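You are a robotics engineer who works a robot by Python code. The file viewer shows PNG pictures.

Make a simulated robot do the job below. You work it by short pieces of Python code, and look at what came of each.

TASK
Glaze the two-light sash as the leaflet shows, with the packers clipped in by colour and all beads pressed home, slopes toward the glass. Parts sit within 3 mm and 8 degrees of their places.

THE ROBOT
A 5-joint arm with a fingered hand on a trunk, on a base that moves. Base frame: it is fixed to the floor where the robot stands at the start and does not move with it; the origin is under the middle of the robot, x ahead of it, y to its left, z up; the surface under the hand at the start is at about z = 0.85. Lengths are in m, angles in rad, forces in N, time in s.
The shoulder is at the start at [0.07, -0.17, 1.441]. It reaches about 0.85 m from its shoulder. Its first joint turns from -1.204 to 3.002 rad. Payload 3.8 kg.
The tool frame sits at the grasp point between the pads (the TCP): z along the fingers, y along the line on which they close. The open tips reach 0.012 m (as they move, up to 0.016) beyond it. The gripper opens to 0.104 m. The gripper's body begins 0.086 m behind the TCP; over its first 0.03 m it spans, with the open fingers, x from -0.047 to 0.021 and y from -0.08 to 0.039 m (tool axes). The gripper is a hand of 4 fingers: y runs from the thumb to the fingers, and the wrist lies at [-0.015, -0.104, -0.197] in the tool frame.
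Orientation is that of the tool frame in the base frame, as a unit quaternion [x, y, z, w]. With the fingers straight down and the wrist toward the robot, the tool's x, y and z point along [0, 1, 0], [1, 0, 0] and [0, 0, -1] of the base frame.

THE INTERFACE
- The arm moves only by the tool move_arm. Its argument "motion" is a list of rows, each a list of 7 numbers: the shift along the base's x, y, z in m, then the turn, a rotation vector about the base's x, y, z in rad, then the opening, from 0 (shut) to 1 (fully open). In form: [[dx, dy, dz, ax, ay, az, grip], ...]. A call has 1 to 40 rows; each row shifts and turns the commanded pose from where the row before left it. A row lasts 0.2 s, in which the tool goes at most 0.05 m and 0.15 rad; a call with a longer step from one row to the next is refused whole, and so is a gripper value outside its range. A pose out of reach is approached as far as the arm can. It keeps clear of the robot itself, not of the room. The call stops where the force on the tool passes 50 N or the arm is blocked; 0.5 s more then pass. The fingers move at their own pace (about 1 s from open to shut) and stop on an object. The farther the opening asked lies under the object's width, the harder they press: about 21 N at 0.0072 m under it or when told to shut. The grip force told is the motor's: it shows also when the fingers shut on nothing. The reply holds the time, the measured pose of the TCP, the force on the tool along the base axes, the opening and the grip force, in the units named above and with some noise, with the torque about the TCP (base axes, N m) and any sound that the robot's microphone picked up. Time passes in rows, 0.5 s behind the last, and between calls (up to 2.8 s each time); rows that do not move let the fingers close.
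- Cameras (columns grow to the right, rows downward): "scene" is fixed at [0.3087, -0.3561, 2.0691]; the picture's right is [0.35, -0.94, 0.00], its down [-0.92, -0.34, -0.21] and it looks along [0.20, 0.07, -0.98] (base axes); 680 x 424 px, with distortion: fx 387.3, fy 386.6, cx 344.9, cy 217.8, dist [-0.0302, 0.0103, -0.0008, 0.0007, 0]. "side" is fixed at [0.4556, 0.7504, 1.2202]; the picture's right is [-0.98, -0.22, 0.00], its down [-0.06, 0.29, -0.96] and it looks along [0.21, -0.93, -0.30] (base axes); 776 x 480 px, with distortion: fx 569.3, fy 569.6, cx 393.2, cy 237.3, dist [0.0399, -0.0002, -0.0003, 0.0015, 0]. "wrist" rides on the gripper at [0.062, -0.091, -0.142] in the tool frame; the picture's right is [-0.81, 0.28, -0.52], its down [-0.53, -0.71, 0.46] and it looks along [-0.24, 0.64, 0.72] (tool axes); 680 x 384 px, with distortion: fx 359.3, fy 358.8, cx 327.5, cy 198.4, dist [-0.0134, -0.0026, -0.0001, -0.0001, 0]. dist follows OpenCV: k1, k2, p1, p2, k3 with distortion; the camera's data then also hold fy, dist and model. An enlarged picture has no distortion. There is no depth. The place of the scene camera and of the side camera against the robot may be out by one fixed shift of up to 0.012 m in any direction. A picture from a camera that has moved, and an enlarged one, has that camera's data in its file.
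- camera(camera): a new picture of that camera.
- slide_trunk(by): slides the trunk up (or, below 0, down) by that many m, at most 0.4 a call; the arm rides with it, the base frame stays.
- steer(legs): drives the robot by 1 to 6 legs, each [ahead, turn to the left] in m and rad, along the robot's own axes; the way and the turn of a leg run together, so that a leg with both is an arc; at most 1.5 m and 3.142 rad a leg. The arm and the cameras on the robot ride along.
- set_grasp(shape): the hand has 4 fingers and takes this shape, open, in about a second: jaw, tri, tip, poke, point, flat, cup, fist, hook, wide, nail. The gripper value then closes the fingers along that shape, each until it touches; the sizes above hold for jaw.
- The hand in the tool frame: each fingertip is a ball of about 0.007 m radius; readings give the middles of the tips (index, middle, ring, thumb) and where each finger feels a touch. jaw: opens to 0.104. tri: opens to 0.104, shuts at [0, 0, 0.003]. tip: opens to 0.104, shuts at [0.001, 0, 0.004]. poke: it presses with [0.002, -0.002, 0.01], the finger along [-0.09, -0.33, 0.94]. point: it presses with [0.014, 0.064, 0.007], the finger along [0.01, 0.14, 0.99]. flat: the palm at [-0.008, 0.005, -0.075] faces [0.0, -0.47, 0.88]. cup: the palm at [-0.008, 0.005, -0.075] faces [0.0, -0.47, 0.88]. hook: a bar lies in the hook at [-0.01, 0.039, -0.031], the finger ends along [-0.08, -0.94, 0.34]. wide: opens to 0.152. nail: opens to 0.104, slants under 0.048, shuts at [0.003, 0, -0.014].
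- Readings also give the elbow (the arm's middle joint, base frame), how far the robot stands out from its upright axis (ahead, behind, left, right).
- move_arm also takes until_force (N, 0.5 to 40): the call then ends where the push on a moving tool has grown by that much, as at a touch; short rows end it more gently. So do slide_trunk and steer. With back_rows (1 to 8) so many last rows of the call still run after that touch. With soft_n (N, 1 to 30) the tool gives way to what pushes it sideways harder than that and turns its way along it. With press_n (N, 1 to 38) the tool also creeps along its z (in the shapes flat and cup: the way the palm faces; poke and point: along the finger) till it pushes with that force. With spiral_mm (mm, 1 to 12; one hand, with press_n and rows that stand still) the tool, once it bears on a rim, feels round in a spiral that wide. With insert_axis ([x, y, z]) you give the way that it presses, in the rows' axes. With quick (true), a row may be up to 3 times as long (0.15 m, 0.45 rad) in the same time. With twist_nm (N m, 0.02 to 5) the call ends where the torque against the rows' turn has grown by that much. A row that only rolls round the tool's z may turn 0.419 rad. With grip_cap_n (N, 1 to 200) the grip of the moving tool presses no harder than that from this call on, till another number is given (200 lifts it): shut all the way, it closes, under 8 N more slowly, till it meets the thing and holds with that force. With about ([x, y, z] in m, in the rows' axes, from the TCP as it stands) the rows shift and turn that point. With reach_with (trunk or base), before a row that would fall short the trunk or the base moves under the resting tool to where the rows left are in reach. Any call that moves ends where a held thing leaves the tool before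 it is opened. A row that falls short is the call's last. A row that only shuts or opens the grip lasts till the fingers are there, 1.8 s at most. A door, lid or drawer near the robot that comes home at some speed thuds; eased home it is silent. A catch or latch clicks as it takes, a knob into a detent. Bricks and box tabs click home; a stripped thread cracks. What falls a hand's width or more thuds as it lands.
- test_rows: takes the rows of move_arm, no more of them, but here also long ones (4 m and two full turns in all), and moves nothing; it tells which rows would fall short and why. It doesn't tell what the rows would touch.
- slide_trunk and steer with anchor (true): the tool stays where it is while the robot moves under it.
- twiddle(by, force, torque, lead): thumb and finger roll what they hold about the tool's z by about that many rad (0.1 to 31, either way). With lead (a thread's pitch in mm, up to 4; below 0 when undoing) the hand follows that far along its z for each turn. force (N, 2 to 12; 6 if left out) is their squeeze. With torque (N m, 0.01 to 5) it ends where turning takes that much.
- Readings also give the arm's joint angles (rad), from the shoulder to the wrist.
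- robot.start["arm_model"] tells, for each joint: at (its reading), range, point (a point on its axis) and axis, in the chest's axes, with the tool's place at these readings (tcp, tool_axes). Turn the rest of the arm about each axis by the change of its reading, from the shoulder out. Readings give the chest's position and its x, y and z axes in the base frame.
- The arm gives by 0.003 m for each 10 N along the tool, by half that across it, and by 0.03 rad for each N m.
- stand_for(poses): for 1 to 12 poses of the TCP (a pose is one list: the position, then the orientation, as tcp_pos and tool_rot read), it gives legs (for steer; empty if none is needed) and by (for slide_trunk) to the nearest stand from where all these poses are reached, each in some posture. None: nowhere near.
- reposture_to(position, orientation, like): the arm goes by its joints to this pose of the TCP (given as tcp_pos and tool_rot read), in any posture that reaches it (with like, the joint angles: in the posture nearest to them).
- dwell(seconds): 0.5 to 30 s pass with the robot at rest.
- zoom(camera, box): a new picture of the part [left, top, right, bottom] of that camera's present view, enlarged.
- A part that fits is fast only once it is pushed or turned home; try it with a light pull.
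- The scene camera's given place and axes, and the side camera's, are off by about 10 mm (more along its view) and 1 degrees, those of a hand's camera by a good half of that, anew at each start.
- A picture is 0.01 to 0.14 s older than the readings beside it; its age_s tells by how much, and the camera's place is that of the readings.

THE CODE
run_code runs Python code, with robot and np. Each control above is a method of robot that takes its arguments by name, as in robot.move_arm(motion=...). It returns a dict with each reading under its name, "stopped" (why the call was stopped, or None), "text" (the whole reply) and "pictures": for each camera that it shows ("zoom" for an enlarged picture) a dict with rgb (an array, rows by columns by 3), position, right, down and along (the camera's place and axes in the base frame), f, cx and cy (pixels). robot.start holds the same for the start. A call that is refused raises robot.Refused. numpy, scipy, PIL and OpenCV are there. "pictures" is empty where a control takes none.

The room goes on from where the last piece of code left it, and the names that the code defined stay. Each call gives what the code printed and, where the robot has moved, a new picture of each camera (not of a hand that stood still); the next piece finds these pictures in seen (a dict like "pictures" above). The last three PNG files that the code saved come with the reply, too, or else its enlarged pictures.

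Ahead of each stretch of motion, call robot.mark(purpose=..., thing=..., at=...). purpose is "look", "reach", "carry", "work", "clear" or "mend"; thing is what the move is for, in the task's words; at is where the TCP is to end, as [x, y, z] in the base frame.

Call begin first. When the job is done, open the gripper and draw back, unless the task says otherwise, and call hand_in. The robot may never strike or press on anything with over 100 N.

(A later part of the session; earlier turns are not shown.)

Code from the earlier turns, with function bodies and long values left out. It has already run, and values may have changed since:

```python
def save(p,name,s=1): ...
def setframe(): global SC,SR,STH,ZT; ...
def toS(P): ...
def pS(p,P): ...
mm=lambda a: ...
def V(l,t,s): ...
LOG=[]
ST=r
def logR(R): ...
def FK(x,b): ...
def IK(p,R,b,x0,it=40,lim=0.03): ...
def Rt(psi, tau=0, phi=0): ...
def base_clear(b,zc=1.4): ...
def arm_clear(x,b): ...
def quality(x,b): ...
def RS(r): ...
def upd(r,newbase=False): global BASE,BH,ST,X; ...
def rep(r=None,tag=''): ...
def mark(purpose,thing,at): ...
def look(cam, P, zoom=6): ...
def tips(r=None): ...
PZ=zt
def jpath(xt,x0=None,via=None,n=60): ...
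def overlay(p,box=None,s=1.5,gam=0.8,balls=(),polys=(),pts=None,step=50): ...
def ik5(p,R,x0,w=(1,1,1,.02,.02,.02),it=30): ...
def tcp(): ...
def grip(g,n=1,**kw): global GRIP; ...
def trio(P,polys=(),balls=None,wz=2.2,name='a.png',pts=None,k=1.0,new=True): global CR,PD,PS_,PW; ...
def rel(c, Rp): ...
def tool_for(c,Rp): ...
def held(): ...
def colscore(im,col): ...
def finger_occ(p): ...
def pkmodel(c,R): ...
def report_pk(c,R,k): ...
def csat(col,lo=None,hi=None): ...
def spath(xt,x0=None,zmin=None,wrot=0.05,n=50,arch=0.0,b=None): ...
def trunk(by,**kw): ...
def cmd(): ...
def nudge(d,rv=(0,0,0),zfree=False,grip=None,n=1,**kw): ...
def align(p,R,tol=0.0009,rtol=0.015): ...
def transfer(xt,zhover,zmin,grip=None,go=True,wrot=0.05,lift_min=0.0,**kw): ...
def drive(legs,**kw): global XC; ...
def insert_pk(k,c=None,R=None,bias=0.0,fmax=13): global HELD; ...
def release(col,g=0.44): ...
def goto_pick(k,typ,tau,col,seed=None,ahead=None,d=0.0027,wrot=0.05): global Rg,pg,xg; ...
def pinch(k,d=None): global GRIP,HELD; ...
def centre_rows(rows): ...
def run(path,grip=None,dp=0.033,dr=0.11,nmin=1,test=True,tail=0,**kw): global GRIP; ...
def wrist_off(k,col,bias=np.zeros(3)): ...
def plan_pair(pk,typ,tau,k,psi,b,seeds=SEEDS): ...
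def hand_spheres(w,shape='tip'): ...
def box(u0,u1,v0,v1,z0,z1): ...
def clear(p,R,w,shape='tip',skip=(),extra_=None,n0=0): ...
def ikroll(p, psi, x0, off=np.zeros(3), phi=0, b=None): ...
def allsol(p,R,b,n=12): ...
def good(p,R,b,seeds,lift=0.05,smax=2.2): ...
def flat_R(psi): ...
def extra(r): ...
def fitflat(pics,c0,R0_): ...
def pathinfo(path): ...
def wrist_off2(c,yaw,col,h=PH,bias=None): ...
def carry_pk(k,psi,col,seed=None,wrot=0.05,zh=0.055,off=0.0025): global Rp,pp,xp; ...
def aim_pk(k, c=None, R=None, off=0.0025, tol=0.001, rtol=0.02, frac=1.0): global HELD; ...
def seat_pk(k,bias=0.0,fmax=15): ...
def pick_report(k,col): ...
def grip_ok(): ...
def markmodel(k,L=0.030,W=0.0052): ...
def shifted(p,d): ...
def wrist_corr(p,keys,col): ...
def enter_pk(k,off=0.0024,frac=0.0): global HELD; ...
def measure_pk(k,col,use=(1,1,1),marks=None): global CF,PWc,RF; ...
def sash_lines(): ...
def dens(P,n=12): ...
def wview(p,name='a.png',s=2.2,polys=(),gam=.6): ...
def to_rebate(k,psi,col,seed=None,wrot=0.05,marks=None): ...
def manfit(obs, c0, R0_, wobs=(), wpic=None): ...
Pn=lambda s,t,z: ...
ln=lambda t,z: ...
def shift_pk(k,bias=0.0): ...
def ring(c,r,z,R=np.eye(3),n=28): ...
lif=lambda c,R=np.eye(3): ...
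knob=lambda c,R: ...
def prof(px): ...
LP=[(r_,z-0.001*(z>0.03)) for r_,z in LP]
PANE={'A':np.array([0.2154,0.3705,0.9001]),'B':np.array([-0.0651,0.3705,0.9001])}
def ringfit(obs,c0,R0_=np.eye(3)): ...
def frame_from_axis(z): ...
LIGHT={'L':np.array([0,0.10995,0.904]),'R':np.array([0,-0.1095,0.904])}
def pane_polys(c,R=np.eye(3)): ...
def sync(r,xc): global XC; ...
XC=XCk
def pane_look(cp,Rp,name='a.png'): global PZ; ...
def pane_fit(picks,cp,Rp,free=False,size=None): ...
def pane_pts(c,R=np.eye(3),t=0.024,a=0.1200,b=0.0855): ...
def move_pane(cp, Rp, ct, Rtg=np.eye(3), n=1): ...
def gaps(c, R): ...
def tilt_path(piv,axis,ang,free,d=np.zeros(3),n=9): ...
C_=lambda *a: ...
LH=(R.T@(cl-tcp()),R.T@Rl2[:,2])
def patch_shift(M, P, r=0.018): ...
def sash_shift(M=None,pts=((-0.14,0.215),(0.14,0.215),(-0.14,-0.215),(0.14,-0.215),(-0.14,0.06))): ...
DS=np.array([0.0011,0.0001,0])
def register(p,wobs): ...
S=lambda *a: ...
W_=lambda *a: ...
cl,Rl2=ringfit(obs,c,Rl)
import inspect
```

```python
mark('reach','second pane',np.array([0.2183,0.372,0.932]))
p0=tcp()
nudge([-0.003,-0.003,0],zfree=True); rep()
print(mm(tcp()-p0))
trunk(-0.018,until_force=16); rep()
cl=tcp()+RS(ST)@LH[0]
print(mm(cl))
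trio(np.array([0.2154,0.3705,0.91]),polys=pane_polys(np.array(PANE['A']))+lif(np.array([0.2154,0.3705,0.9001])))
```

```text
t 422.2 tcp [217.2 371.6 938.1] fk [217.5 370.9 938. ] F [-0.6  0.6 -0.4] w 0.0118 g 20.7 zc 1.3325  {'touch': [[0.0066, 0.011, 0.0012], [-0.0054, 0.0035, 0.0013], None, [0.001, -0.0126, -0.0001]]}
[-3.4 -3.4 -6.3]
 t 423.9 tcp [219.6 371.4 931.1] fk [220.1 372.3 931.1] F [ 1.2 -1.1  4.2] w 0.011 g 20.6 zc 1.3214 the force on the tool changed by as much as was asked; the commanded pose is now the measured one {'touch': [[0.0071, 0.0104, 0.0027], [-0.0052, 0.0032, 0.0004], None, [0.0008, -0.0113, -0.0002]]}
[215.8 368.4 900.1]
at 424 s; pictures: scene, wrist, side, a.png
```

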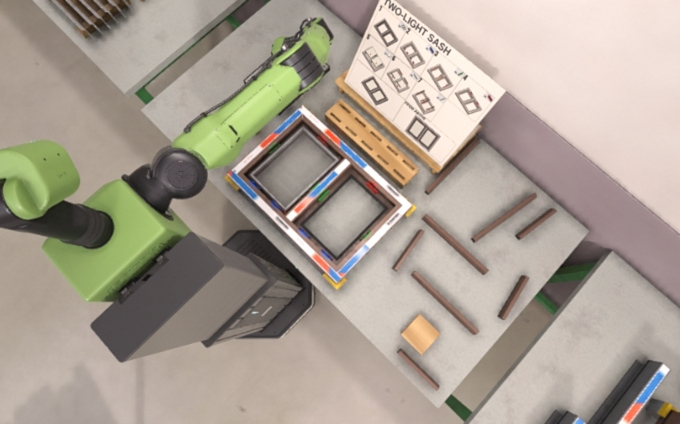

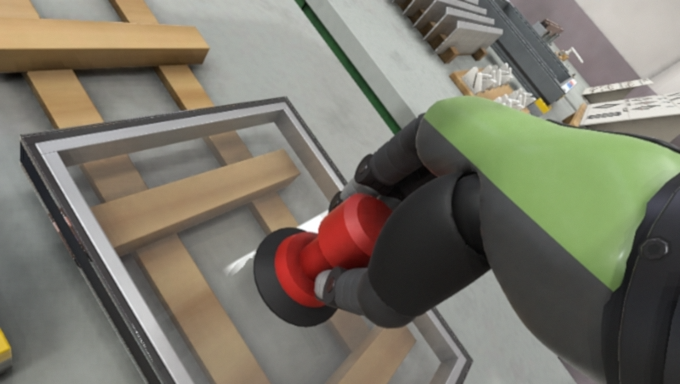

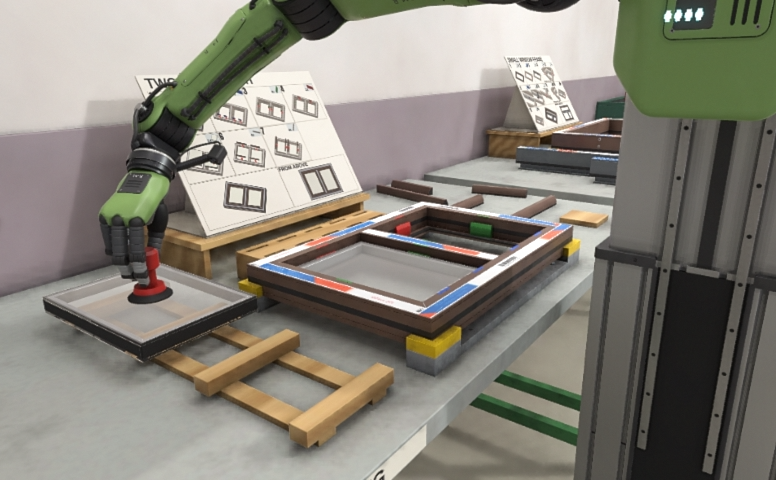

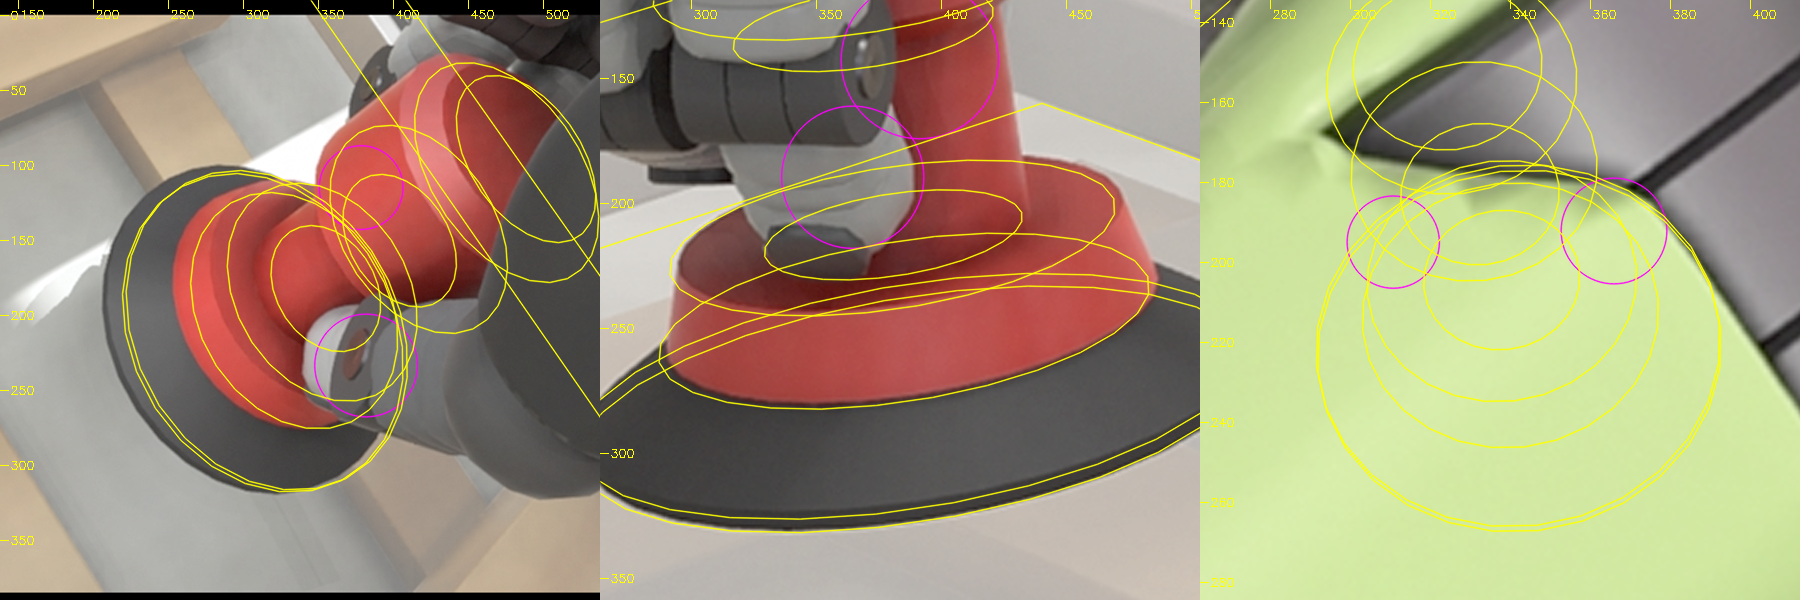

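```python
for l in LOG[-45:]:
    print(l['time_s'],mm(toS(l['tcp_pos'])),(SR.T@np.array(l['contact_force'])).round(1),l['gripper_width'],l['finger_force'],[None if t is None else mm(np.array(t)).tolist() for t in (l.get('touch') or [])])
```

```text
333.1 [ 120.5 -108.5  898.4] [-3.  -0.3  0. ] 0.0487 0.1 [[-4.4, 32.6, 10.9], None, None, [-4.9, -33.7, 9.2]]
333.8 [ 120.6 -108.4  898.2] [-2.6  1.3  0.5] 0.0422 15.1 [[-2.8, 26.5, 9.0], None, None, [-2.2, -27.9, 7.3]]
335.0 [ 120.8 -107.6  896.6] [-1.6 -2.8  5.5] 0.0371 18.4 [[-0.5, 21.7, 4.1], None, None, [0.1, -23.5, 3.6]]
336.3 [ 121.7 -106.8  894.9] [-0.9 -0.5 -0.2] 0.0471 0.0 [[-4.7, 31.5, 11.6], None, None, [-4.6, -32.4, 6.8]]
337.6 [ 121.  -107.5  953.1] [-0.4  0.2  0.4] 0.0475 0.1 []
338.5 [ 120.8 -107.5  953.2] [ 0.7 -0.3 -0.6] 0.0951 0.1 []
342.5 [  20.5 -737.2  953.9] [-0.3  0.9 -0.1] 0.0968 0.1 []
364.0 [ -98.1 -520.1 1019.5] [ 0.1 -0.2 -0.6] 0.0704 0.1 []
365.4 [ -97.2 -520.8  949.2] [-0.7 -0.9  0.6] 0.0704 0.0 []
366.6 [ -97.1 -520.7  898. ] [ 0.7 -0.  -0.6] 0.0704 0.1 []
369.3 [ -97.1 -520.7  896.3] [0.2 0.1 1.4] 0.0139 14.8 [[7.6, 9.6, -0.6], [-5.8, 7.6, 2.8], None, [0.3, -13.7, -2.7]]
370.8 [ -98.  -520.8  981. ] [-0.  -1.   0.1] 0.0135 21.0 [[6.9, 10.2, 0.1], [-5.0, 7.1, 3.2], None, [1.3, -13.7, -2.5]]
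376.1 [-119.5  281.9  980.3] [-0.6  0.2 -1. ] 0.0135 20.8 [[6.6, 10.0, 0.4], [-5.0, 7.4, 4.0], None, [2.3, -13.8, -2.2]]
377.6 [ -64.4  368.5 1004. ] [-0.6  0.4 -0.6] 0.0136 20.3 [[6.5, 9.9, -0.1], [-5.8, 7.1, 2.8], None, [1.1, -13.5, -1.0]]
378.3 [ -65.   371.1 1006.7] [ 0.4 -1.  -0.8] 0.0136 21.0 [[7.0, 9.8, 0.2], [-5.9, 6.7, 3.0], None, [1.1, -13.2, -1.7]]
379.6 [-63.7 371.1 944.2] [-0.2  0.1  0.1] 0.0136 21.3 [[7.0, 10.3, -0.5], [-6.4, 6.8, 3.1], None, [1.0, -14.4, -2.3]]
381.3 [-64.5 373.5 932.5] [ 1.8 -1.5  1.9] 0.0142 20.8 [[6.5, 9.0, 1.4], [-5.6, 6.4, 3.6], None, [1.8, -14.6, -1.4]]
382.6 [-62.9 371.9 942.8] [-0.6  0.9 -9.7] 0.0138 21.2 [[8.2, 10.7, 0.0], [-4.8, 7.4, 2.4], None, [0.8, -14.6, -1.2]]
384.0 [ -62.2  373.1 1021.1] [ -1.   0. -10.] 0.0135 21.2 [[7.4, 9.9, 0.1], [-7.8, 5.7, 1.8], None, [1.4, -14.2, -2.4]]
385.8 [ -64.1  100.4 1021.4] [ 0.3 -1.4 -9.7] 0.0129 20.7 [[7.2, 10.6, -1.7], [-6.8, 5.7, 3.6], None, [0.5, -14.6, -1.6]]
388.3 [  1.5 109.4 990.7] [-0.1 -0.4 -8.5] 0.0121 20.6 [[6.1, 10.5, -0.8], [-6.1, 7.4, 3.6], None, [-0.2, -15.1, -2.4]]
389.3 [  1.  110.1 968.1] [-0.7  0.8 -9.7] 0.012 21.3 [[7.6, 9.7, 1.0], [-4.4, 6.6, 3.5], None, [0.0, -16.1, -2.9]]
391.3 [ -0.8 112.9 971.1] [ -0.3  -0.3 -10.7] 0.0119 20.7 [[8.1, 8.7, 0.0], [-5.1, 6.7, 2.8], None, [1.2, -15.0, -2.7]]
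392.9 [  0.2 115.4 970.6] [-0.3 -0.  -9.4] 0.0119 20.6 [[8.2, 8.6, 0.1], [-4.5, 6.1, 1.3], None, [1.8, -15.3, -3.2]]
395.2 [  0.8 112.3 953.8] [ 0.9  0.9 -9.1] 0.0118 20.4 [[8.7, 7.7, 0.6], [-6.3, 6.4, 1.6], None, [1.4, -16.2, -3.1]]
396.7 [  2.6 112.7 951.1] [ 0.9 -0.5 -4.9] 0.0119 21.1 [[7.1, 7.8, 2.7], [-6.5, 5.9, 1.0], None, [1.2, -15.6, -3.0]]
397.4 [  3.3 112.7 955.2] [-0.7  0.4 -8.6] 0.0119 21.1 [[8.3, 8.4, 1.7], [-6.2, 5.5, 2.3], None, [1.2, -14.7, -3.3]]
398.6 [  5.1 111.7 955.6] [-4.5  0.6 -8.1] 0.0115 21.0 [[8.0, 9.5, 1.1], [-5.9, 6.7, 0.6], None, [1.3, -14.5, -1.9]]
399.2 [  4.6 111.5 955.7] [-1.1  0.4 -9. ] 0.0115 20.8 [[7.7, 9.0, 0.8], [-6.2, 6.2, 0.8], None, [0.9, -14.9, -2.5]]
401.3 [  1.7 113.2 939. ] [-1.  -0.1 -6.2] 0.0123 20.9 [[7.8, 8.9, 0.2], [-5.9, 5.7, 1.9], None, [0.7, -14.5, -0.8]]
402.6 [  0.7 114.5 937.8] [-0.1 -2.5 -5. ] 0.013 21.0 [[7.3, 8.7, 0.9], [-6.0, 4.3, 1.2], None, [0.8, -14.8, 0.3]]
403.6 [  1.3 115.5 942.8] [-1.1 -2.2 -9.2] 0.0124 21.1 [[6.9, 9.9, -1.1], [-6.5, 4.8, 1.2], None, [1.3, -14.4, 0.1]]
404.3 [  1.3 115.7 938.5] [ 1.3 -8.   9. ] 0.013 20.6 [[7.1, 7.5, 2.2], [-5.4, 5.5, 1.2], None, [0.8, -14.8, 1.3]]
406.9 [  6.1 113.8 940.8] [-5.3 -2.2  2.4] 0.0129 21.0 [[9.1, 13.8, -4.7], [-5.2, 4.6, 4.6], None, [1.7, -13.1, 2.0]]
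408.1 [  9.7 111.9 949.1] [-4.7 -2.6 -7.9] 0.0124 20.6 [[9.2, 13.0, -3.9], [-4.7, 4.9, 4.5], None, [0.9, -12.9, 0.5]]
408.9 [  7.2 111.8 940.2] [-7.9 -1.9 -3.1] 0.0124 21.2 [[10.2, 14.0, -5.2], [-4.6, 3.8, 5.1], None, [1.6, -13.0, 2.1]]
411.6 [ 20.5 112.7 944.3] [1.  0.2 0.7] 0.0124 20.5 [[5.8, 12.2, -1.0], [-5.3, 3.0, 5.8], None, [1.9, -13.1, 0.0]]
412.9 [ 18.6 113.7 954.7] [-0.1  0.4 -0.3] 0.0119 20.5 [[10.1, 10.6, -0.5], [-4.2, 3.8, 3.7], None, [0.4, -13.1, -1.8]]
414.1 [ 18.7 114.5 998.4] [ 0.   0.4 -0.9] 0.0131 21.2 [[6.1, 10.4, 1.4], [-3.9, 2.4, 4.3], None, [2.2, -12.7, 0.4]]
416.2 [ 24.4 384.4 998.4] [ 0.3  0.5 -1. ] 0.0114 20.7 [[6.6, 10.9, 0.5], [-5.0, 3.1, 4.1], None, [0.9, -13.1, -0.6]]
418.2 [ 219.8  377.5 1069.6] [ 0.   0.2 -1.1] 0.0124 21.0 [[7.1, 11.0, 0.7], [-4.5, 3.4, 2.8], None, [0.5, -12.3, -0.2]]
419.6 [ 221.4  374.6 1069.7] [ 0.5 -0.8 -1. ] 0.0116 20.8 [[7.1, 11.2, 0.9], [-4.1, 3.5, 3.1], None, [2.2, -12.4, -0.2]]
421.6 [220.9 375.1 944.6] [-0.6 -0.9 -1.4] 0.0118 21.1 [[6.8, 10.8, 0.9], [-4.7, 3.6, 0.5], None, [0.7, -12.3, -0.5]]
422.2 [217.2 371.6 938.1] [-0.6  0.6 -0.4] 0.0118 20.7 [[6.6, 11.0, 1.2], [-5.4, 3.5, 1.3], None, [1.0, -12.6, -0.1]]
423.9 [219.6 371.4 931.1] [ 1.2 -1.1  4.2] 0.011 20.6 [[7.1, 10.4, 2.7], [-5.2, 3.2, 0.4], None, [0.8, -11.3, -0.2]]
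at 424 s; pictures: none, as the robot has not moved
```

```python
pc,Rc=cmd(); print(mm(pc),np.degrees(logR(Rc@Rt(120).T)).round(2))
pt=np.array([0.2150,0.3718,0.9330])
for xt in (IK(pt,Rt(120),BASE,XC)[0],ik5(pt,Rt(120),XC)):
    p,R=FK(xt,BASE)[:2]; print(xt.round(3),mm(p),np.degrees(logR(R@Rt(120).T)).round(2))
```

```text
[220.1 372.3 931.1] [ 6.01  0.44 -0.17]
[-0.976  1.626  1.017  0.864  1.192  1.325] [215.  371.8 933. ] [ 0. -0. -0.]
[-0.976  1.631  1.004  0.89   1.198  1.321] [215.  371.8 933. ] [-0.12  0.69  0.33]
at 424 s; pictures: none, as the robot has not moved
```

```python
mark('reach','suction lifter',pt)
grip(0.42); LOAD=np.zeros(3)
xt=ik5(pt,Rt(120),XC)
run(jpath(xt,XC,n=8),nmin=2); rep()
print(np.degrees(logR(RS(ST)@Rt(120).T)).round(2)); print(tips())
trio(np.array([0.2154,0.3705,0.925]),polys=lif(np.array([0.2154,0.3705,0.9001])),k=1.3)
```

```text
t 427.0 tcp [212.8 373.2 929.2] fk [213.9 372.2 930.4] F [-0.9  0.4  0.2] w 0.0424 g 0.0 zc 1.3205  
[0.1  0.56 0.24]
[[0.1908 0.3946 0.9251]
 [0.206  0.403  0.9246]
 [0.2386 0.3804 0.9845]
 [0.2284 0.348  0.9256]]
at 427 s; pictures: scene, wrist, side, a.png
```

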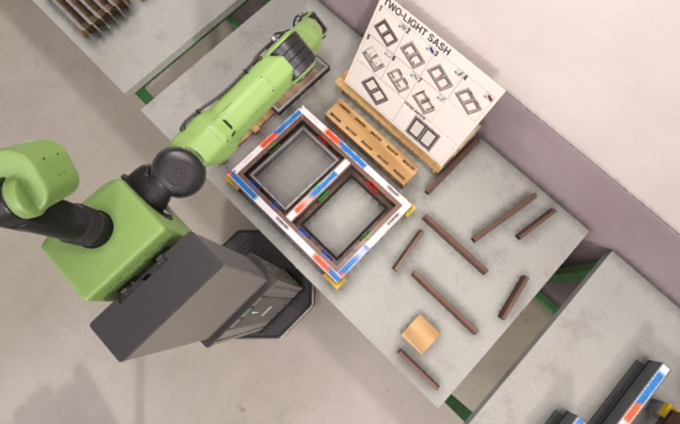

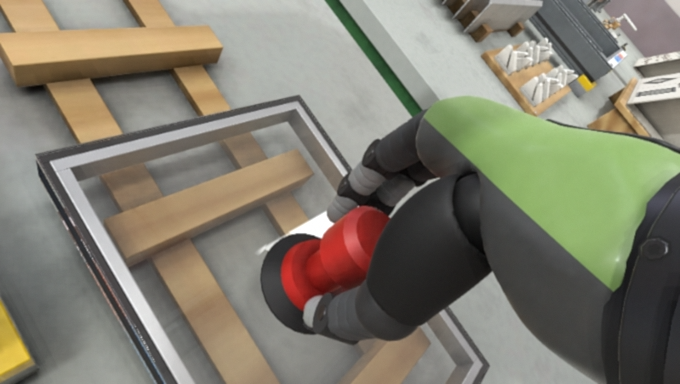

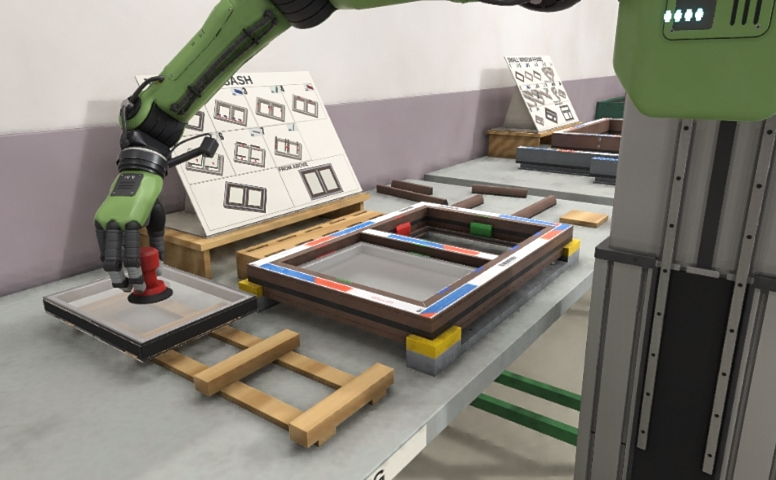

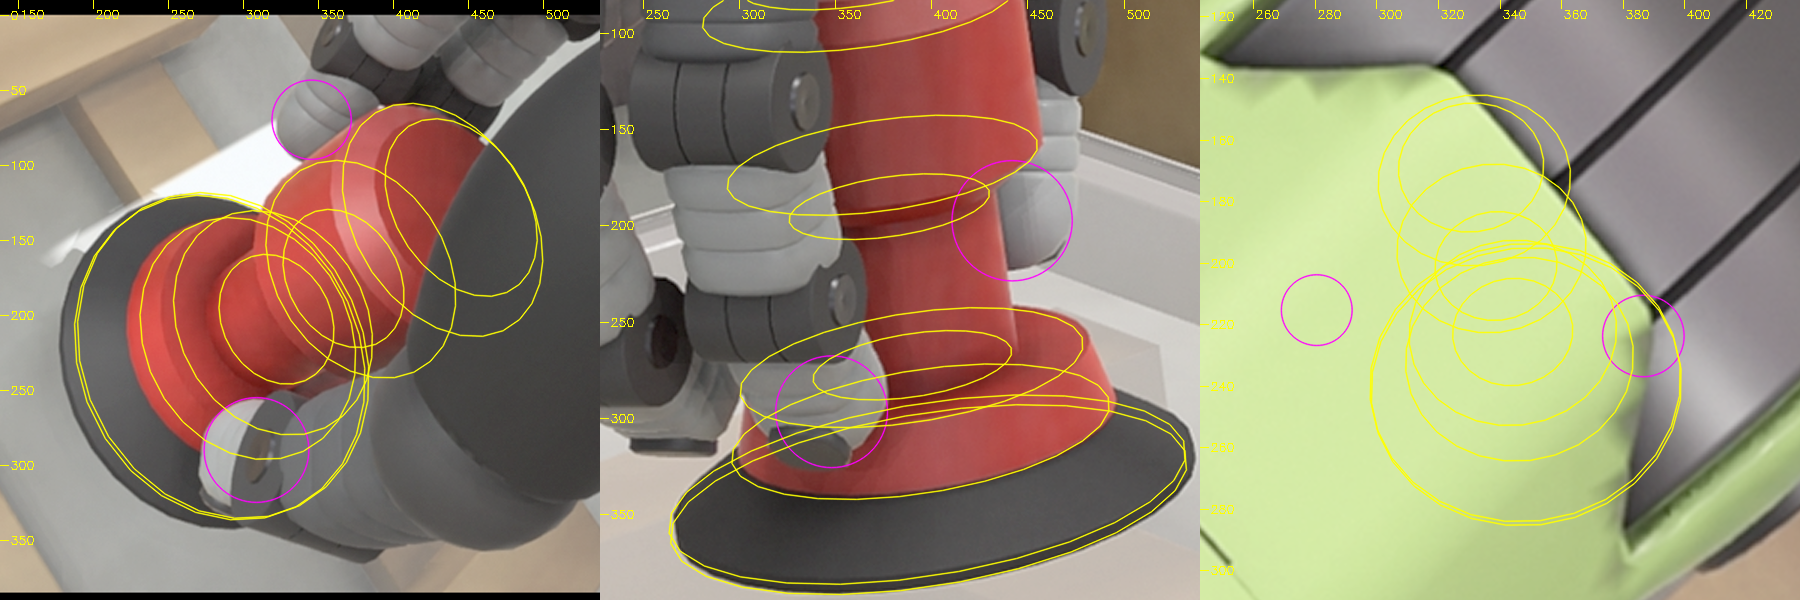

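```python
grip(0.0,n=2); rep()
HELD=rel(np.array(PANE['A']),np.eye(3)); print(mm(HELD[0]))
mark('carry','second pane',np.array([0.001,-0.1094,0.936]))
trunk(0.016,until_force=25); rep()
```

```text
t 428.7 tcp [212.6 373.3 929. ] fk [213.3 372.4 930.2] F [ 0.4 -0.9  0.5] w 0.0154 g 21.1 zc 1.3205  {'touch': [[0.0065, 0.0057, 0.0031], [-0.0054, 0.0047, 0.0037], None, [0.0004, -0.0167, -0.002]]}
[-1.2 -3.4 29.5]
 t 430.4 tcp [213.6 372.3 947.7] fk [213.4 371.7 948.8] F [  0.1  -0.8 -10.2] w 0.0112 g 21.2 zc 1.3396  {'touch': [[0.0069, 0.0069, 0.0022], [-0.0076, 0.0054, 0.0045], None, [-0.0005, -0.0143, -0.0018]]}
at 430 s; pictures: scene, wrist, side
```

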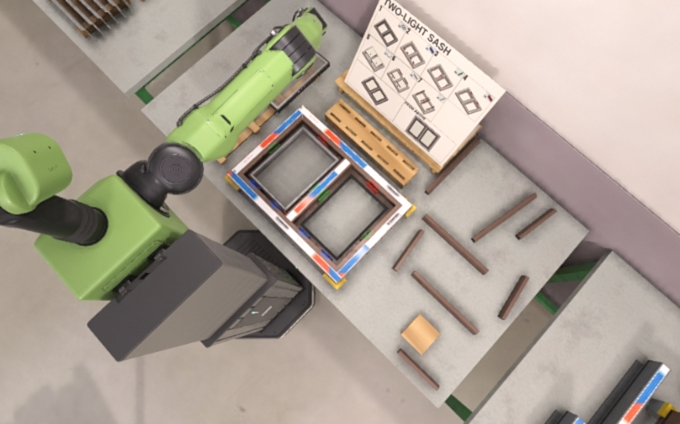

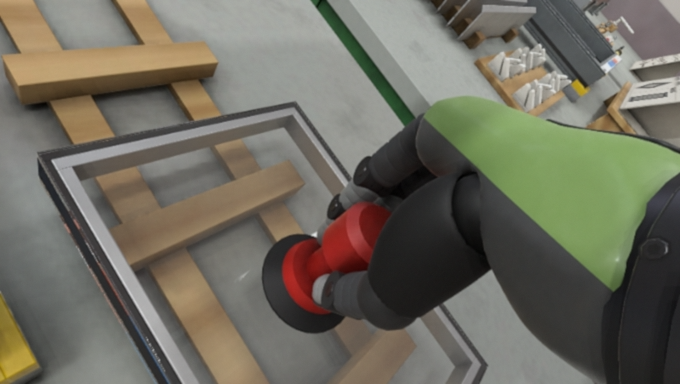

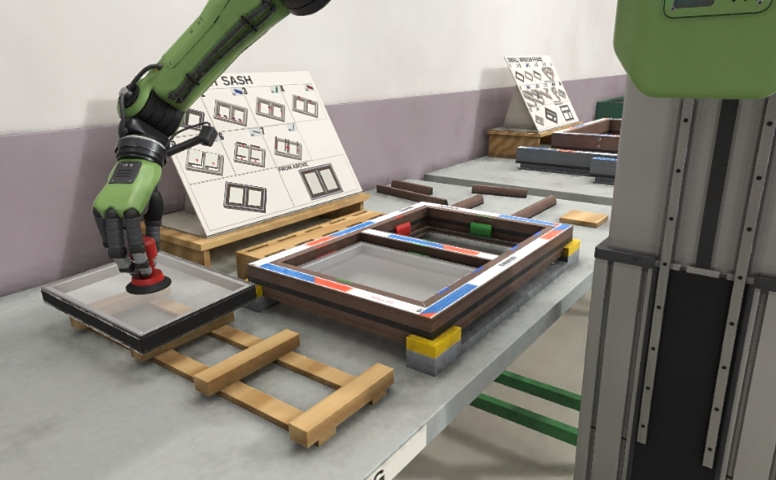

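```python
LOAD=np.array([0,0,-9.]); cp,Rp=held(); print(mm(cp),np.degrees(logR(Rp)).round(2))
def pane_look2(cp,Rp,tiles,name='a.png',ss=(2.5,4)):
    global PZ
    P=pane_pts(cp,Rp); PZ={}; ims=[]
    for cam,i in tiles:
        p=look(cam,P[i]-[0,0,.005],zoom=4 if cam=='side' and ss[0]<2 else 6); u,v=pS(p,P[i])[0]; s=ss[0] if cam=='side' else ss[1]; h=int(250/s); bx=[int(u)-h,int(v)-h+int(h*.3)*(cam=='side'),int(u)+h,int(v)+h+int(h*.3)*(cam=='side')]
        PZ[cam,i]=(p,V(bx[0],bx[1],s)); ims.append(overlay(p,bx,s=s,polys=[dens(Q,1) for Q in pane_polys(cp,Rp)],gam=.6,step=20)[:496,:496])
    save(np.vstack([np.hstack(ims[:3]),np.hstack(ims[3:])]),name)
pane_look2(cp,Rp,(('side',0),('side',2),('side',3),('side',1),('scene',1),('scene',0)),ss=(1.5,3))
```

```text
[215.7 369.7 918.7] [0.05 0.41 0.11]
at 430 s; pictures: a.png
```

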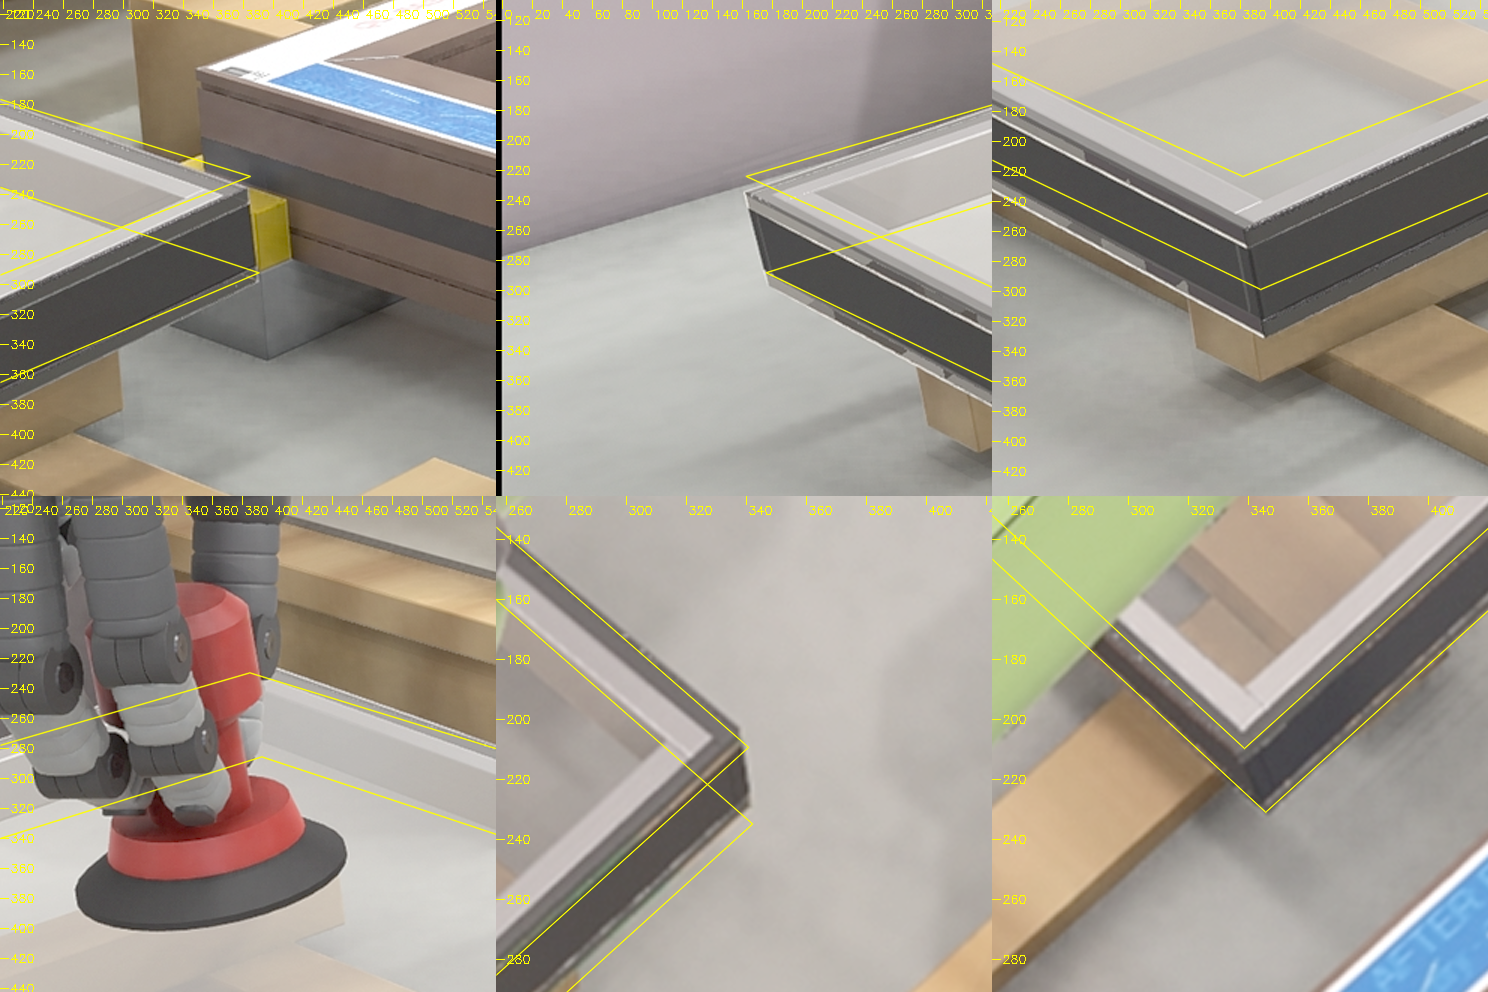

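```python
cp,Rp=pane_fit({('side',0,0):(246,190),('side',0,4):(257,280),('side',2,2):(745,192),('side',2,6):(768,287),('side',3,3):(1248,223),('side',3,7):(1264,336),('scene',1,1):(740,726),('scene',0,0):(1241,755)},cp,Rp)
HELD=rel(cp,Rp); print(mm(HELD[0]),np.degrees(logR(HELD[1]@Rt(120))).round(2)); print(mm(pane_pts(cp,Rp)))
# plan
ct=np.array(LIGHT['R'])+DS; pT,RT=tool_for(ct,np.eye(3)); print(mm(pT),np.degrees(logR(RT@Rt(120).T)).round(2))
for vb in(-0.36,-0.38,-0.395,-0.41,-0.425):
    b=np.array([BASE[0]+0.0064*(vb-BASE[1]),vb,BASE[2]]); x,e=IK(pT,RT,b,np.r_[-0.96,1.33,1.77,0.12,0.89,1.42]); print(vb,x.round(3),round(e,5),np.round(quality(x,b),2),round(base_clear(b,x[5]),3),round(arm_clear(x,b),3))
```

```text
res [ 0.4 -0.6  0.2  0.4 -0.4 -0.  -0.3 -0.3 -0.4  0.7  0.6 -0.2  0.2  0.7  0.1 -0.7] pane [215.5 370.9 915.7] rot [-2.5  -1.18  0.17] size [240. 171.]
[-1.6 -2.3 32.5] [ 3.37 -0.53  0.2 ]
[[ 95.7 285.1 917. ]
 [335.7 285.9 921.9]
 [335.2 456.7 914.5]
 [ 95.3 455.9 909.6]
 [ 96.2 284.  893.1]
 [336.2 284.8 898. ]
 [335.7 455.7 890.5]
 [ 95.8 454.8 885.6]]
[  -0.2 -109.7  936.6] [2.66 2.14 0.2 ]
-0.36 [-1.034  1.317  1.748  0.177  0.883  1.438] 0.0 [3.49 0.53] 0.044 0.142
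-0.38 [-1.015  1.368  1.761  0.16   0.938  1.427] 0.0 [3.51 0.58] 0.028 0.142
-0.395 [-1.     1.408  1.769  0.149  0.98   1.418] 0.0 [3.53 0.61] 0.017 0.142
-0.41 [-0.985  1.449  1.775  0.14   1.024  1.409] 0.0 [3.53 0.64] 0.005 0.142
-0.425 [-0.97   1.491  1.78   0.134  1.068  1.399] 0.0 [3.54 0.68] -0.005 0.142
at 430 s; pictures: none, as the robot has not moved
```

```python
VB=-0.395
b=np.array([BASE[0]+np.cos(BASE[2])*(VB-BASE[1]),VB,BASE[2]]); xt=IK(pT,RT,b,np.r_[-0.96,1.33,1.77,0.12,0.89,1.42])[0]
x0=XC.copy(); x0[5]=1.483
path=spath(xt,x0,zmin=0.0,wrot=0.3); print(pathinfo(path))
for x in path[::7]:
    p,R=FK(x,BASE)[:2]; c=p+R@HELD[0]; Q=R@HELD[1]; print(mm(c),np.degrees(logR(Q)).round(1),mm(pane_pts(c,Q)[:,2].min()))
```

```text
{'zmin': 1.001, 'zmax': 1.094, 'end': [2.6, 342.3, 1001.5], 'clear': 0.163, 'tilt': 3.4, 'jump': 0.017}
[ 216.7  371.1 1061.3] [-2.7 -1.5  0.1] 1030.1
[ 188.5  369.1 1036.2] [-2.3 -1.3  0.1] 1006.1
[ 158.7  366.2 1015.2] [-1.9 -1.   0.1] 986.1
[127.9 362.6 998.3] [-1.6 -0.8  0.1] 970.3
[ 96.6 358.4 985.5] [-1.2 -0.6  0.1] 958.5
[ 65.3 353.6 976.5] [-0.8 -0.4  0.1] 950.5
[ 34.3 348.4 971.1] [-0.4 -0.2  0. ] 946.1
[  3.9 342.7 968.9] [ 0. -0. -0.] 944.9
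at 430 s; pictures: none, as the robot has not moved
```

```python
trunk(1.483-XC[5]); rep()
path=spath(xt,XC,zmin=0.0,wrot=0.3)
run(path,dp=0.02,dr=0.06,tail=1); rep()
cp,Rp=held(); print(mm(cp),np.degrees(logR(Rp)).round(2))
pane_look2(cp,Rp,(('side',0),('side',2),('side',3),('scene',1),('scene',2),('scene',3)),ss=(1.5,3))
```

```text
t 432.6 tcp [ 215.5  372.2 1091.6] fk [ 212.5  371.6 1093. ] F [ 0.4 -0.1 -9.5] w 0.0111 g 21.2 zc 1.4853  {'touch': [[0.007, 0.0065, 0.0035], [-0.007, 0.0049, 0.004], None, [0.0008, -0.0144, -0.0014]]}
   band -1.5..2.5 mm
 t 436.5 tcp [   3.3  342.2 1004.3] fk [   3.7  341.4 1004.3] F [ 0.4  0.4 -9.3] w 0.0111 g 21.1 zc 1.4862  {'touch': [[0.0071, 0.0068, 0.0028], [-0.0062, 0.0051, 0.0035], None, [0.0004, -0.0139, -0.0006]]}
[  4.7 342.  971.7] [-0.31  0.07 -0.07]
at 437 s; pictures: scene, wrist, side, a.png
```

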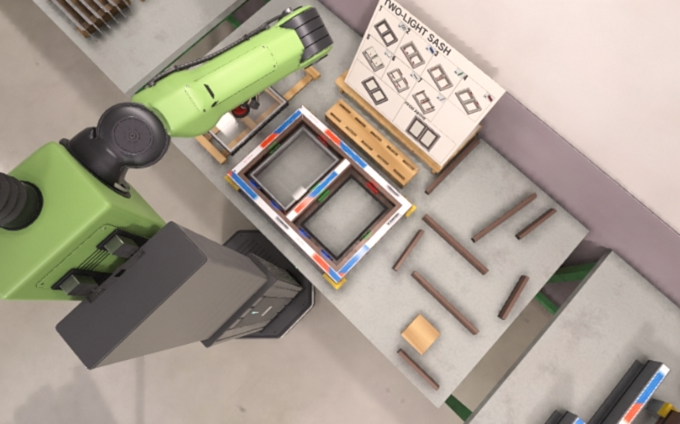

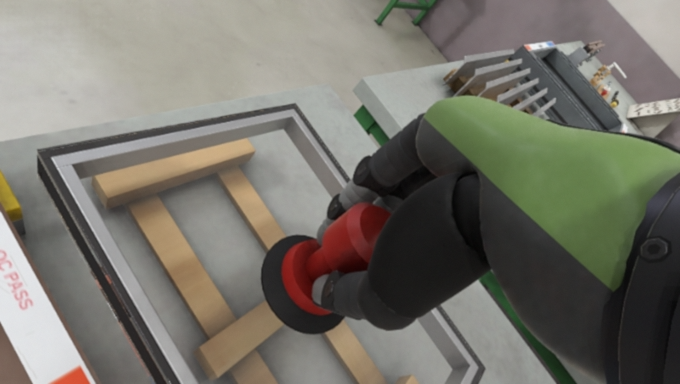

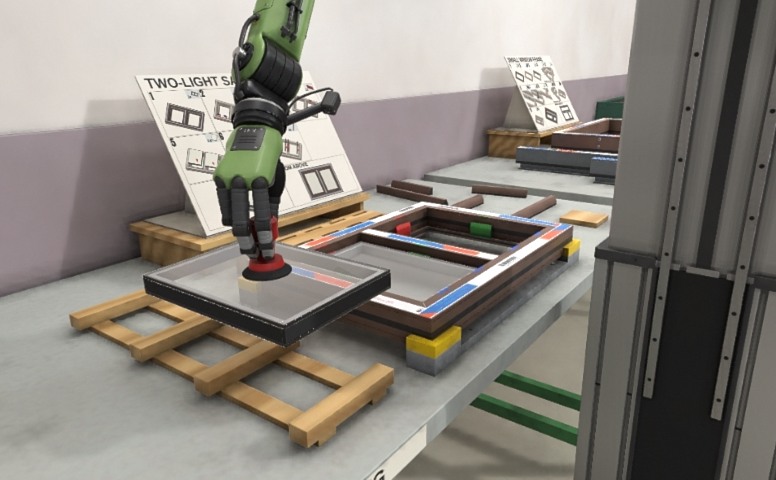

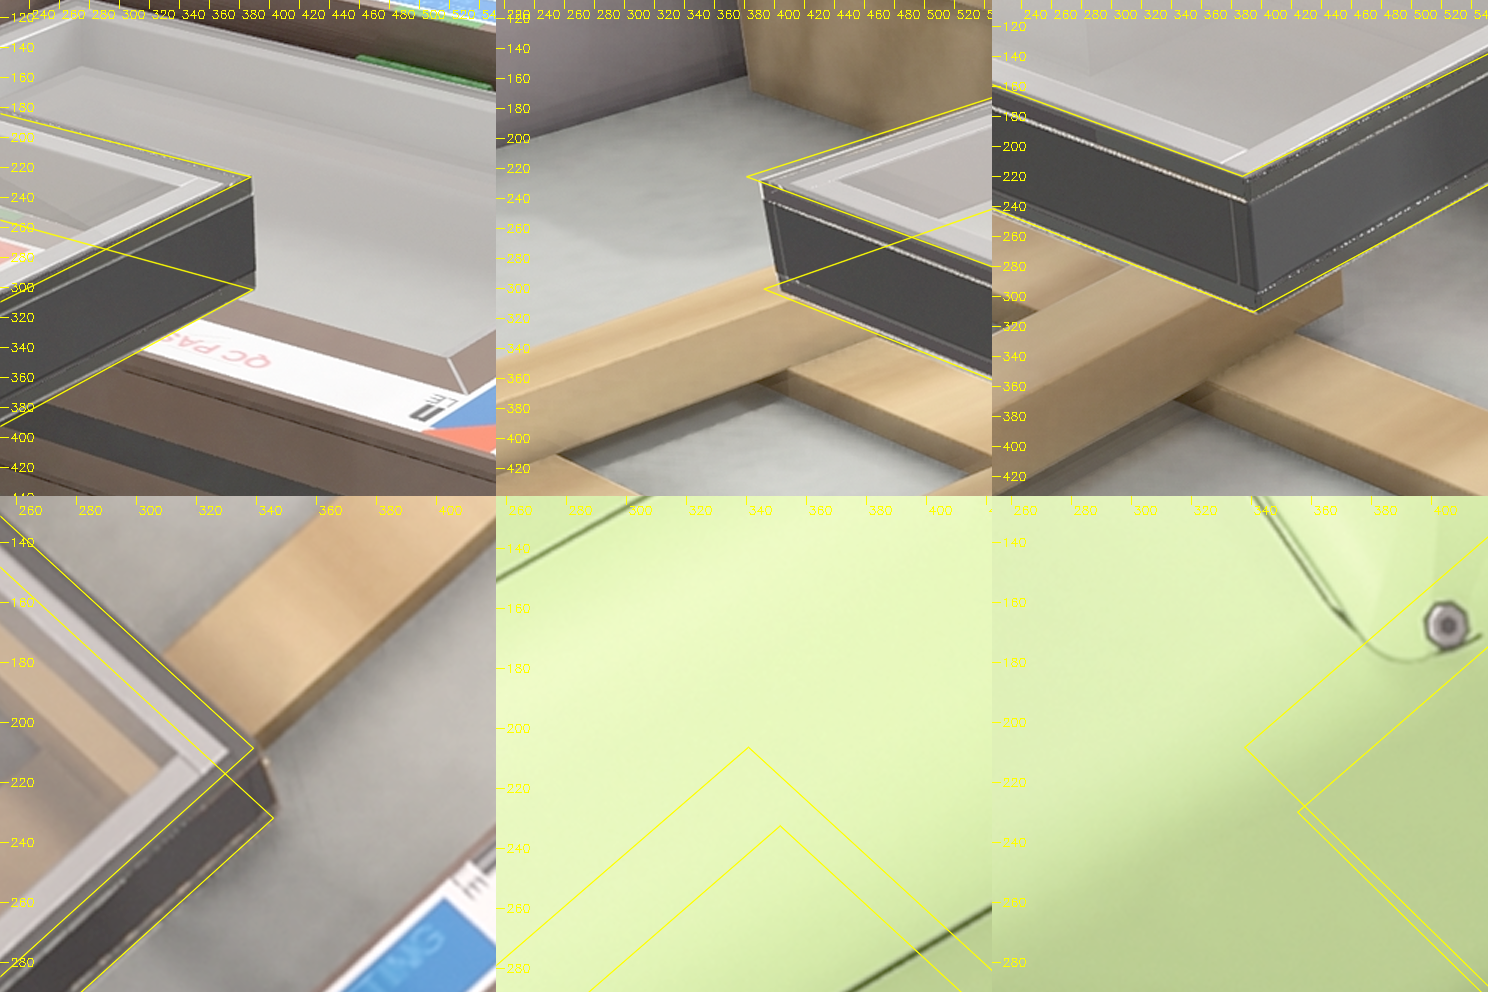

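```python
print(BASE)
xc=XC.copy(); drive([[VB-BASE[1],0]]); XC=xc
cp,Rp=held(); print(mm(cp),np.degrees(logR(Rp)).round(2))
pane_look2(cp,Rp,(('side',0),('side',2),('side',3),('scene',1),('scene',2),('scene',0)),ss=(2.5,4))
```

```text
[-0.4034  0.0572  1.5645]
base [-0.4034 -0.383 ] 90.02
 t 439.4 tcp [   0.6  -95.9 1003.2] fk [   1.4  -95.4 1003.6] F [ 0.1  0.  -9.1] w 0.0116 g 20.7 zc 1.4857  {'touch': [[0.0055, 0.0085, 0.0024], [-0.0068, 0.0062, 0.0036], None, [-0.0013, -0.0146, -0.0004]]}
[  2.1 -95.3 970.9] [-0.    0.22  0.27]
at 440 s; pictures: scene, wrist, side, a.png
```

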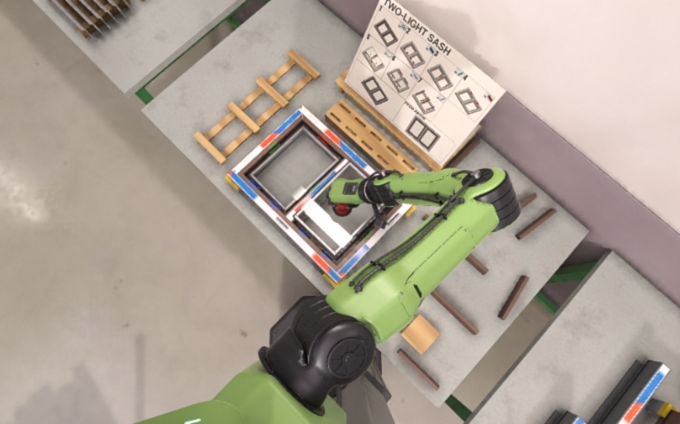

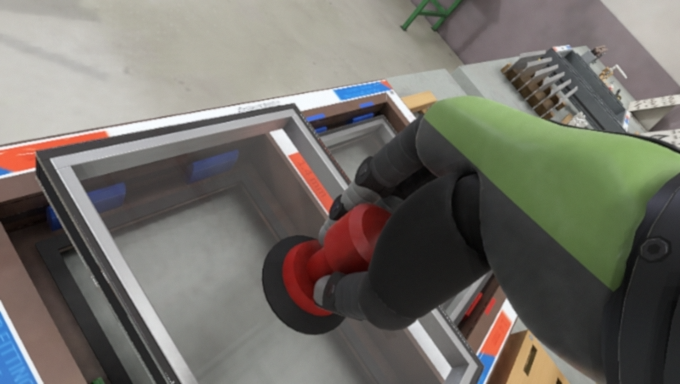

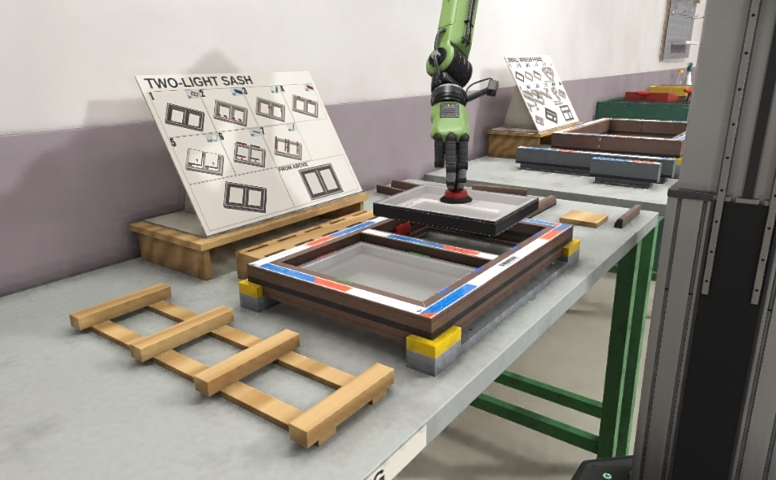

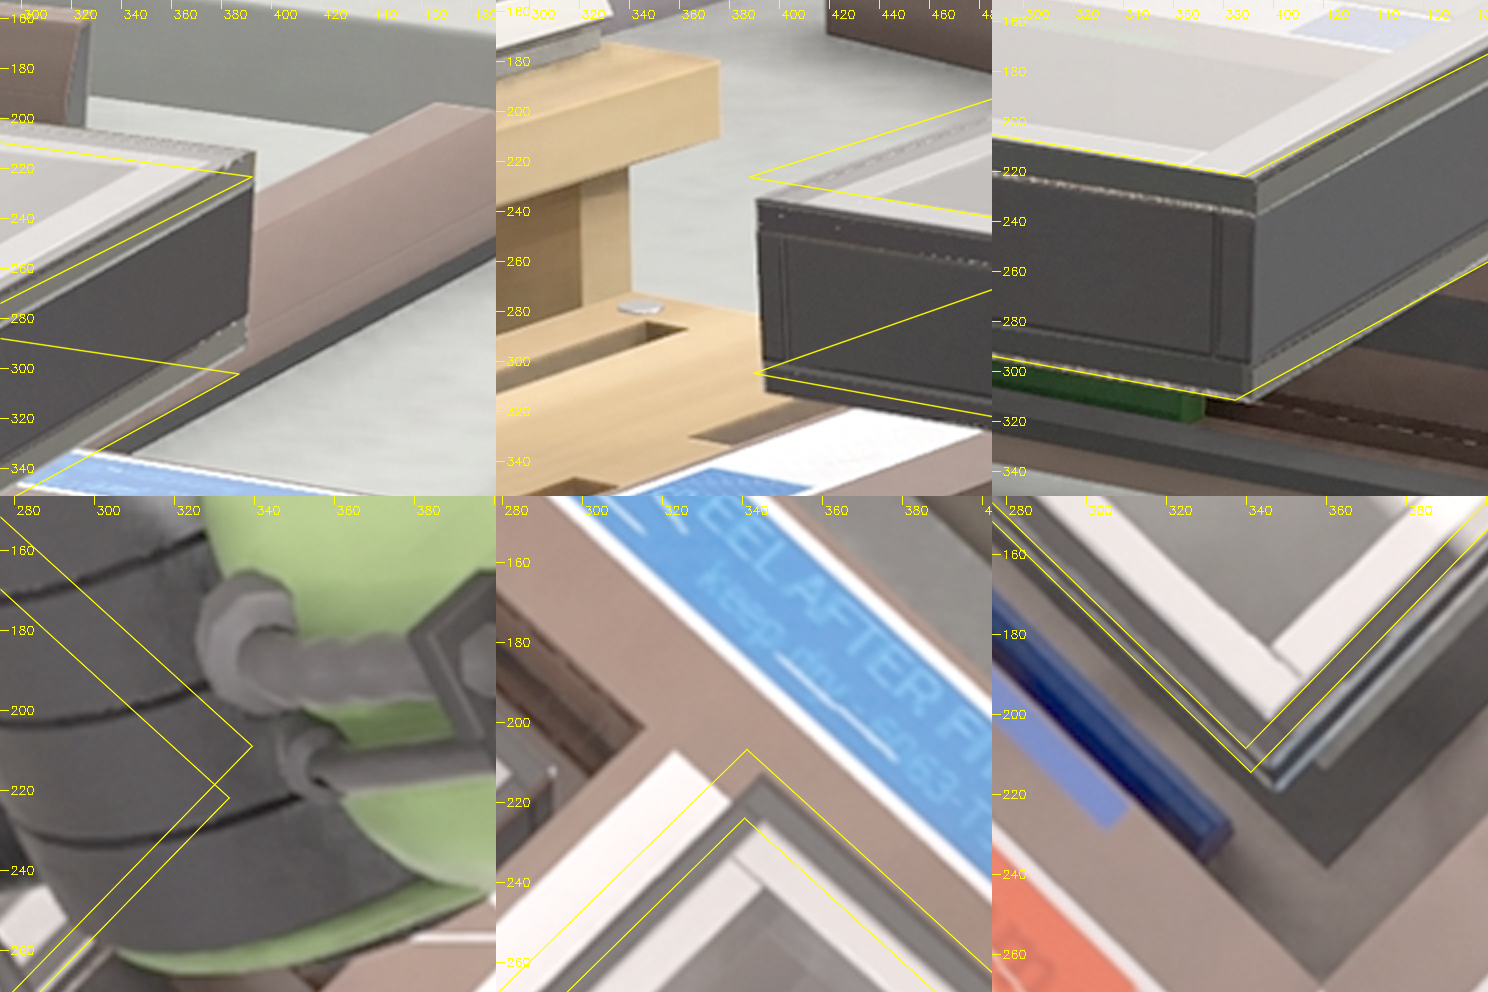

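```python
cp,Rp=pane_fit({('side',0,0):(256,152),('side',0,4):(245,346),('side',2,2):(756,198),('side',2,6):(765,391),('side',3,3):(1256,178),('side',3,7):(1250,402),('scene',2,2):(761,772),('scene',0,0):(1270,771)},cp,Rp)
HELD=rel(cp,Rp); print(mm(HELD[0]),np.degrees(logR(HELD[1]@Rt(120))).round(2)); print(mm(pane_pts(cp,Rp)))
print(gaps(np.array(LIGHT['R']),np.eye(3)))
path=move_pane(cp,Rp,ct)
```

```text
res [ 0.  -0.   0.2  0.2  0.6 -0.1  0.5  0.1  0.1  0.1  0.1 -0.1  0.1 -0.3  0.2 -1.3] pane [  2.7 -98.4 970.4] rot [-1.13  0.65  0.52] size [240. 171.]
[-0.6 -5.2 32.8] [ 4.13  0.42 -0.01]
[[-116.5 -184.9  973.4]
 [ 123.5 -182.8  970.7]
 [ 122.   -11.8  967.4]
 [-118.   -13.9  970.1]
 [-116.7 -185.4  949.5]
 [ 123.2 -183.2  946.7]
 [ 121.7  -12.3  943.4]
 [-118.3  -14.4  946.1]]
{'b3': [(4.6, 880), (4.6, 880)], 'b4': [(4.6, 880), (4.6, 880)], 'r2': [(4.6, 880), (4.6, 880)], 'g3': [(4.4, 880), (4.4, 880)], 'g4': [(4.4, 880), (4.4, 880)]}
move [ -2.  -11.7   0. ] [ 1.13 -0.65 -0.52]
{'zmin': 0.992, 'zmax': 1.001, 'end': [-1.0, -106.7, 992.3], 'clear': 0.198, 'tilt': 4.1, 'jump': 0.009}
at 440 s; pictures: none, as the robot has not moved
```

```python
run(path,dp=0.006,tail=1); rep()
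cp,Rp=held(); print(mm(cp),np.degrees(logR(Rp)).round(2))
pane_look2(cp,Rp,(('side',0),('side',2),('side',3),('scene',3),('scene',2),('scene',0)),ss=(2.5,4))
```

```text
band -2.5..3.5 mm
 t 441.6 tcp [  -2.2 -108.5  995.4] fk [  -1.7 -108.3  996. ] F [ 0.   0.4 -9.9] w 0.0116 g 21.1 zc 1.4871  {'touch': [[0.006, 0.0086, 0.0019], [-0.0073, 0.0051, 0.0033], None, [-0.0013, -0.0151, -0.0009]]}
[   0.3 -110.6  962.7] [-0.2  -0.15  0.13]
at 442 s; pictures: scene, wrist, side, a.png
```

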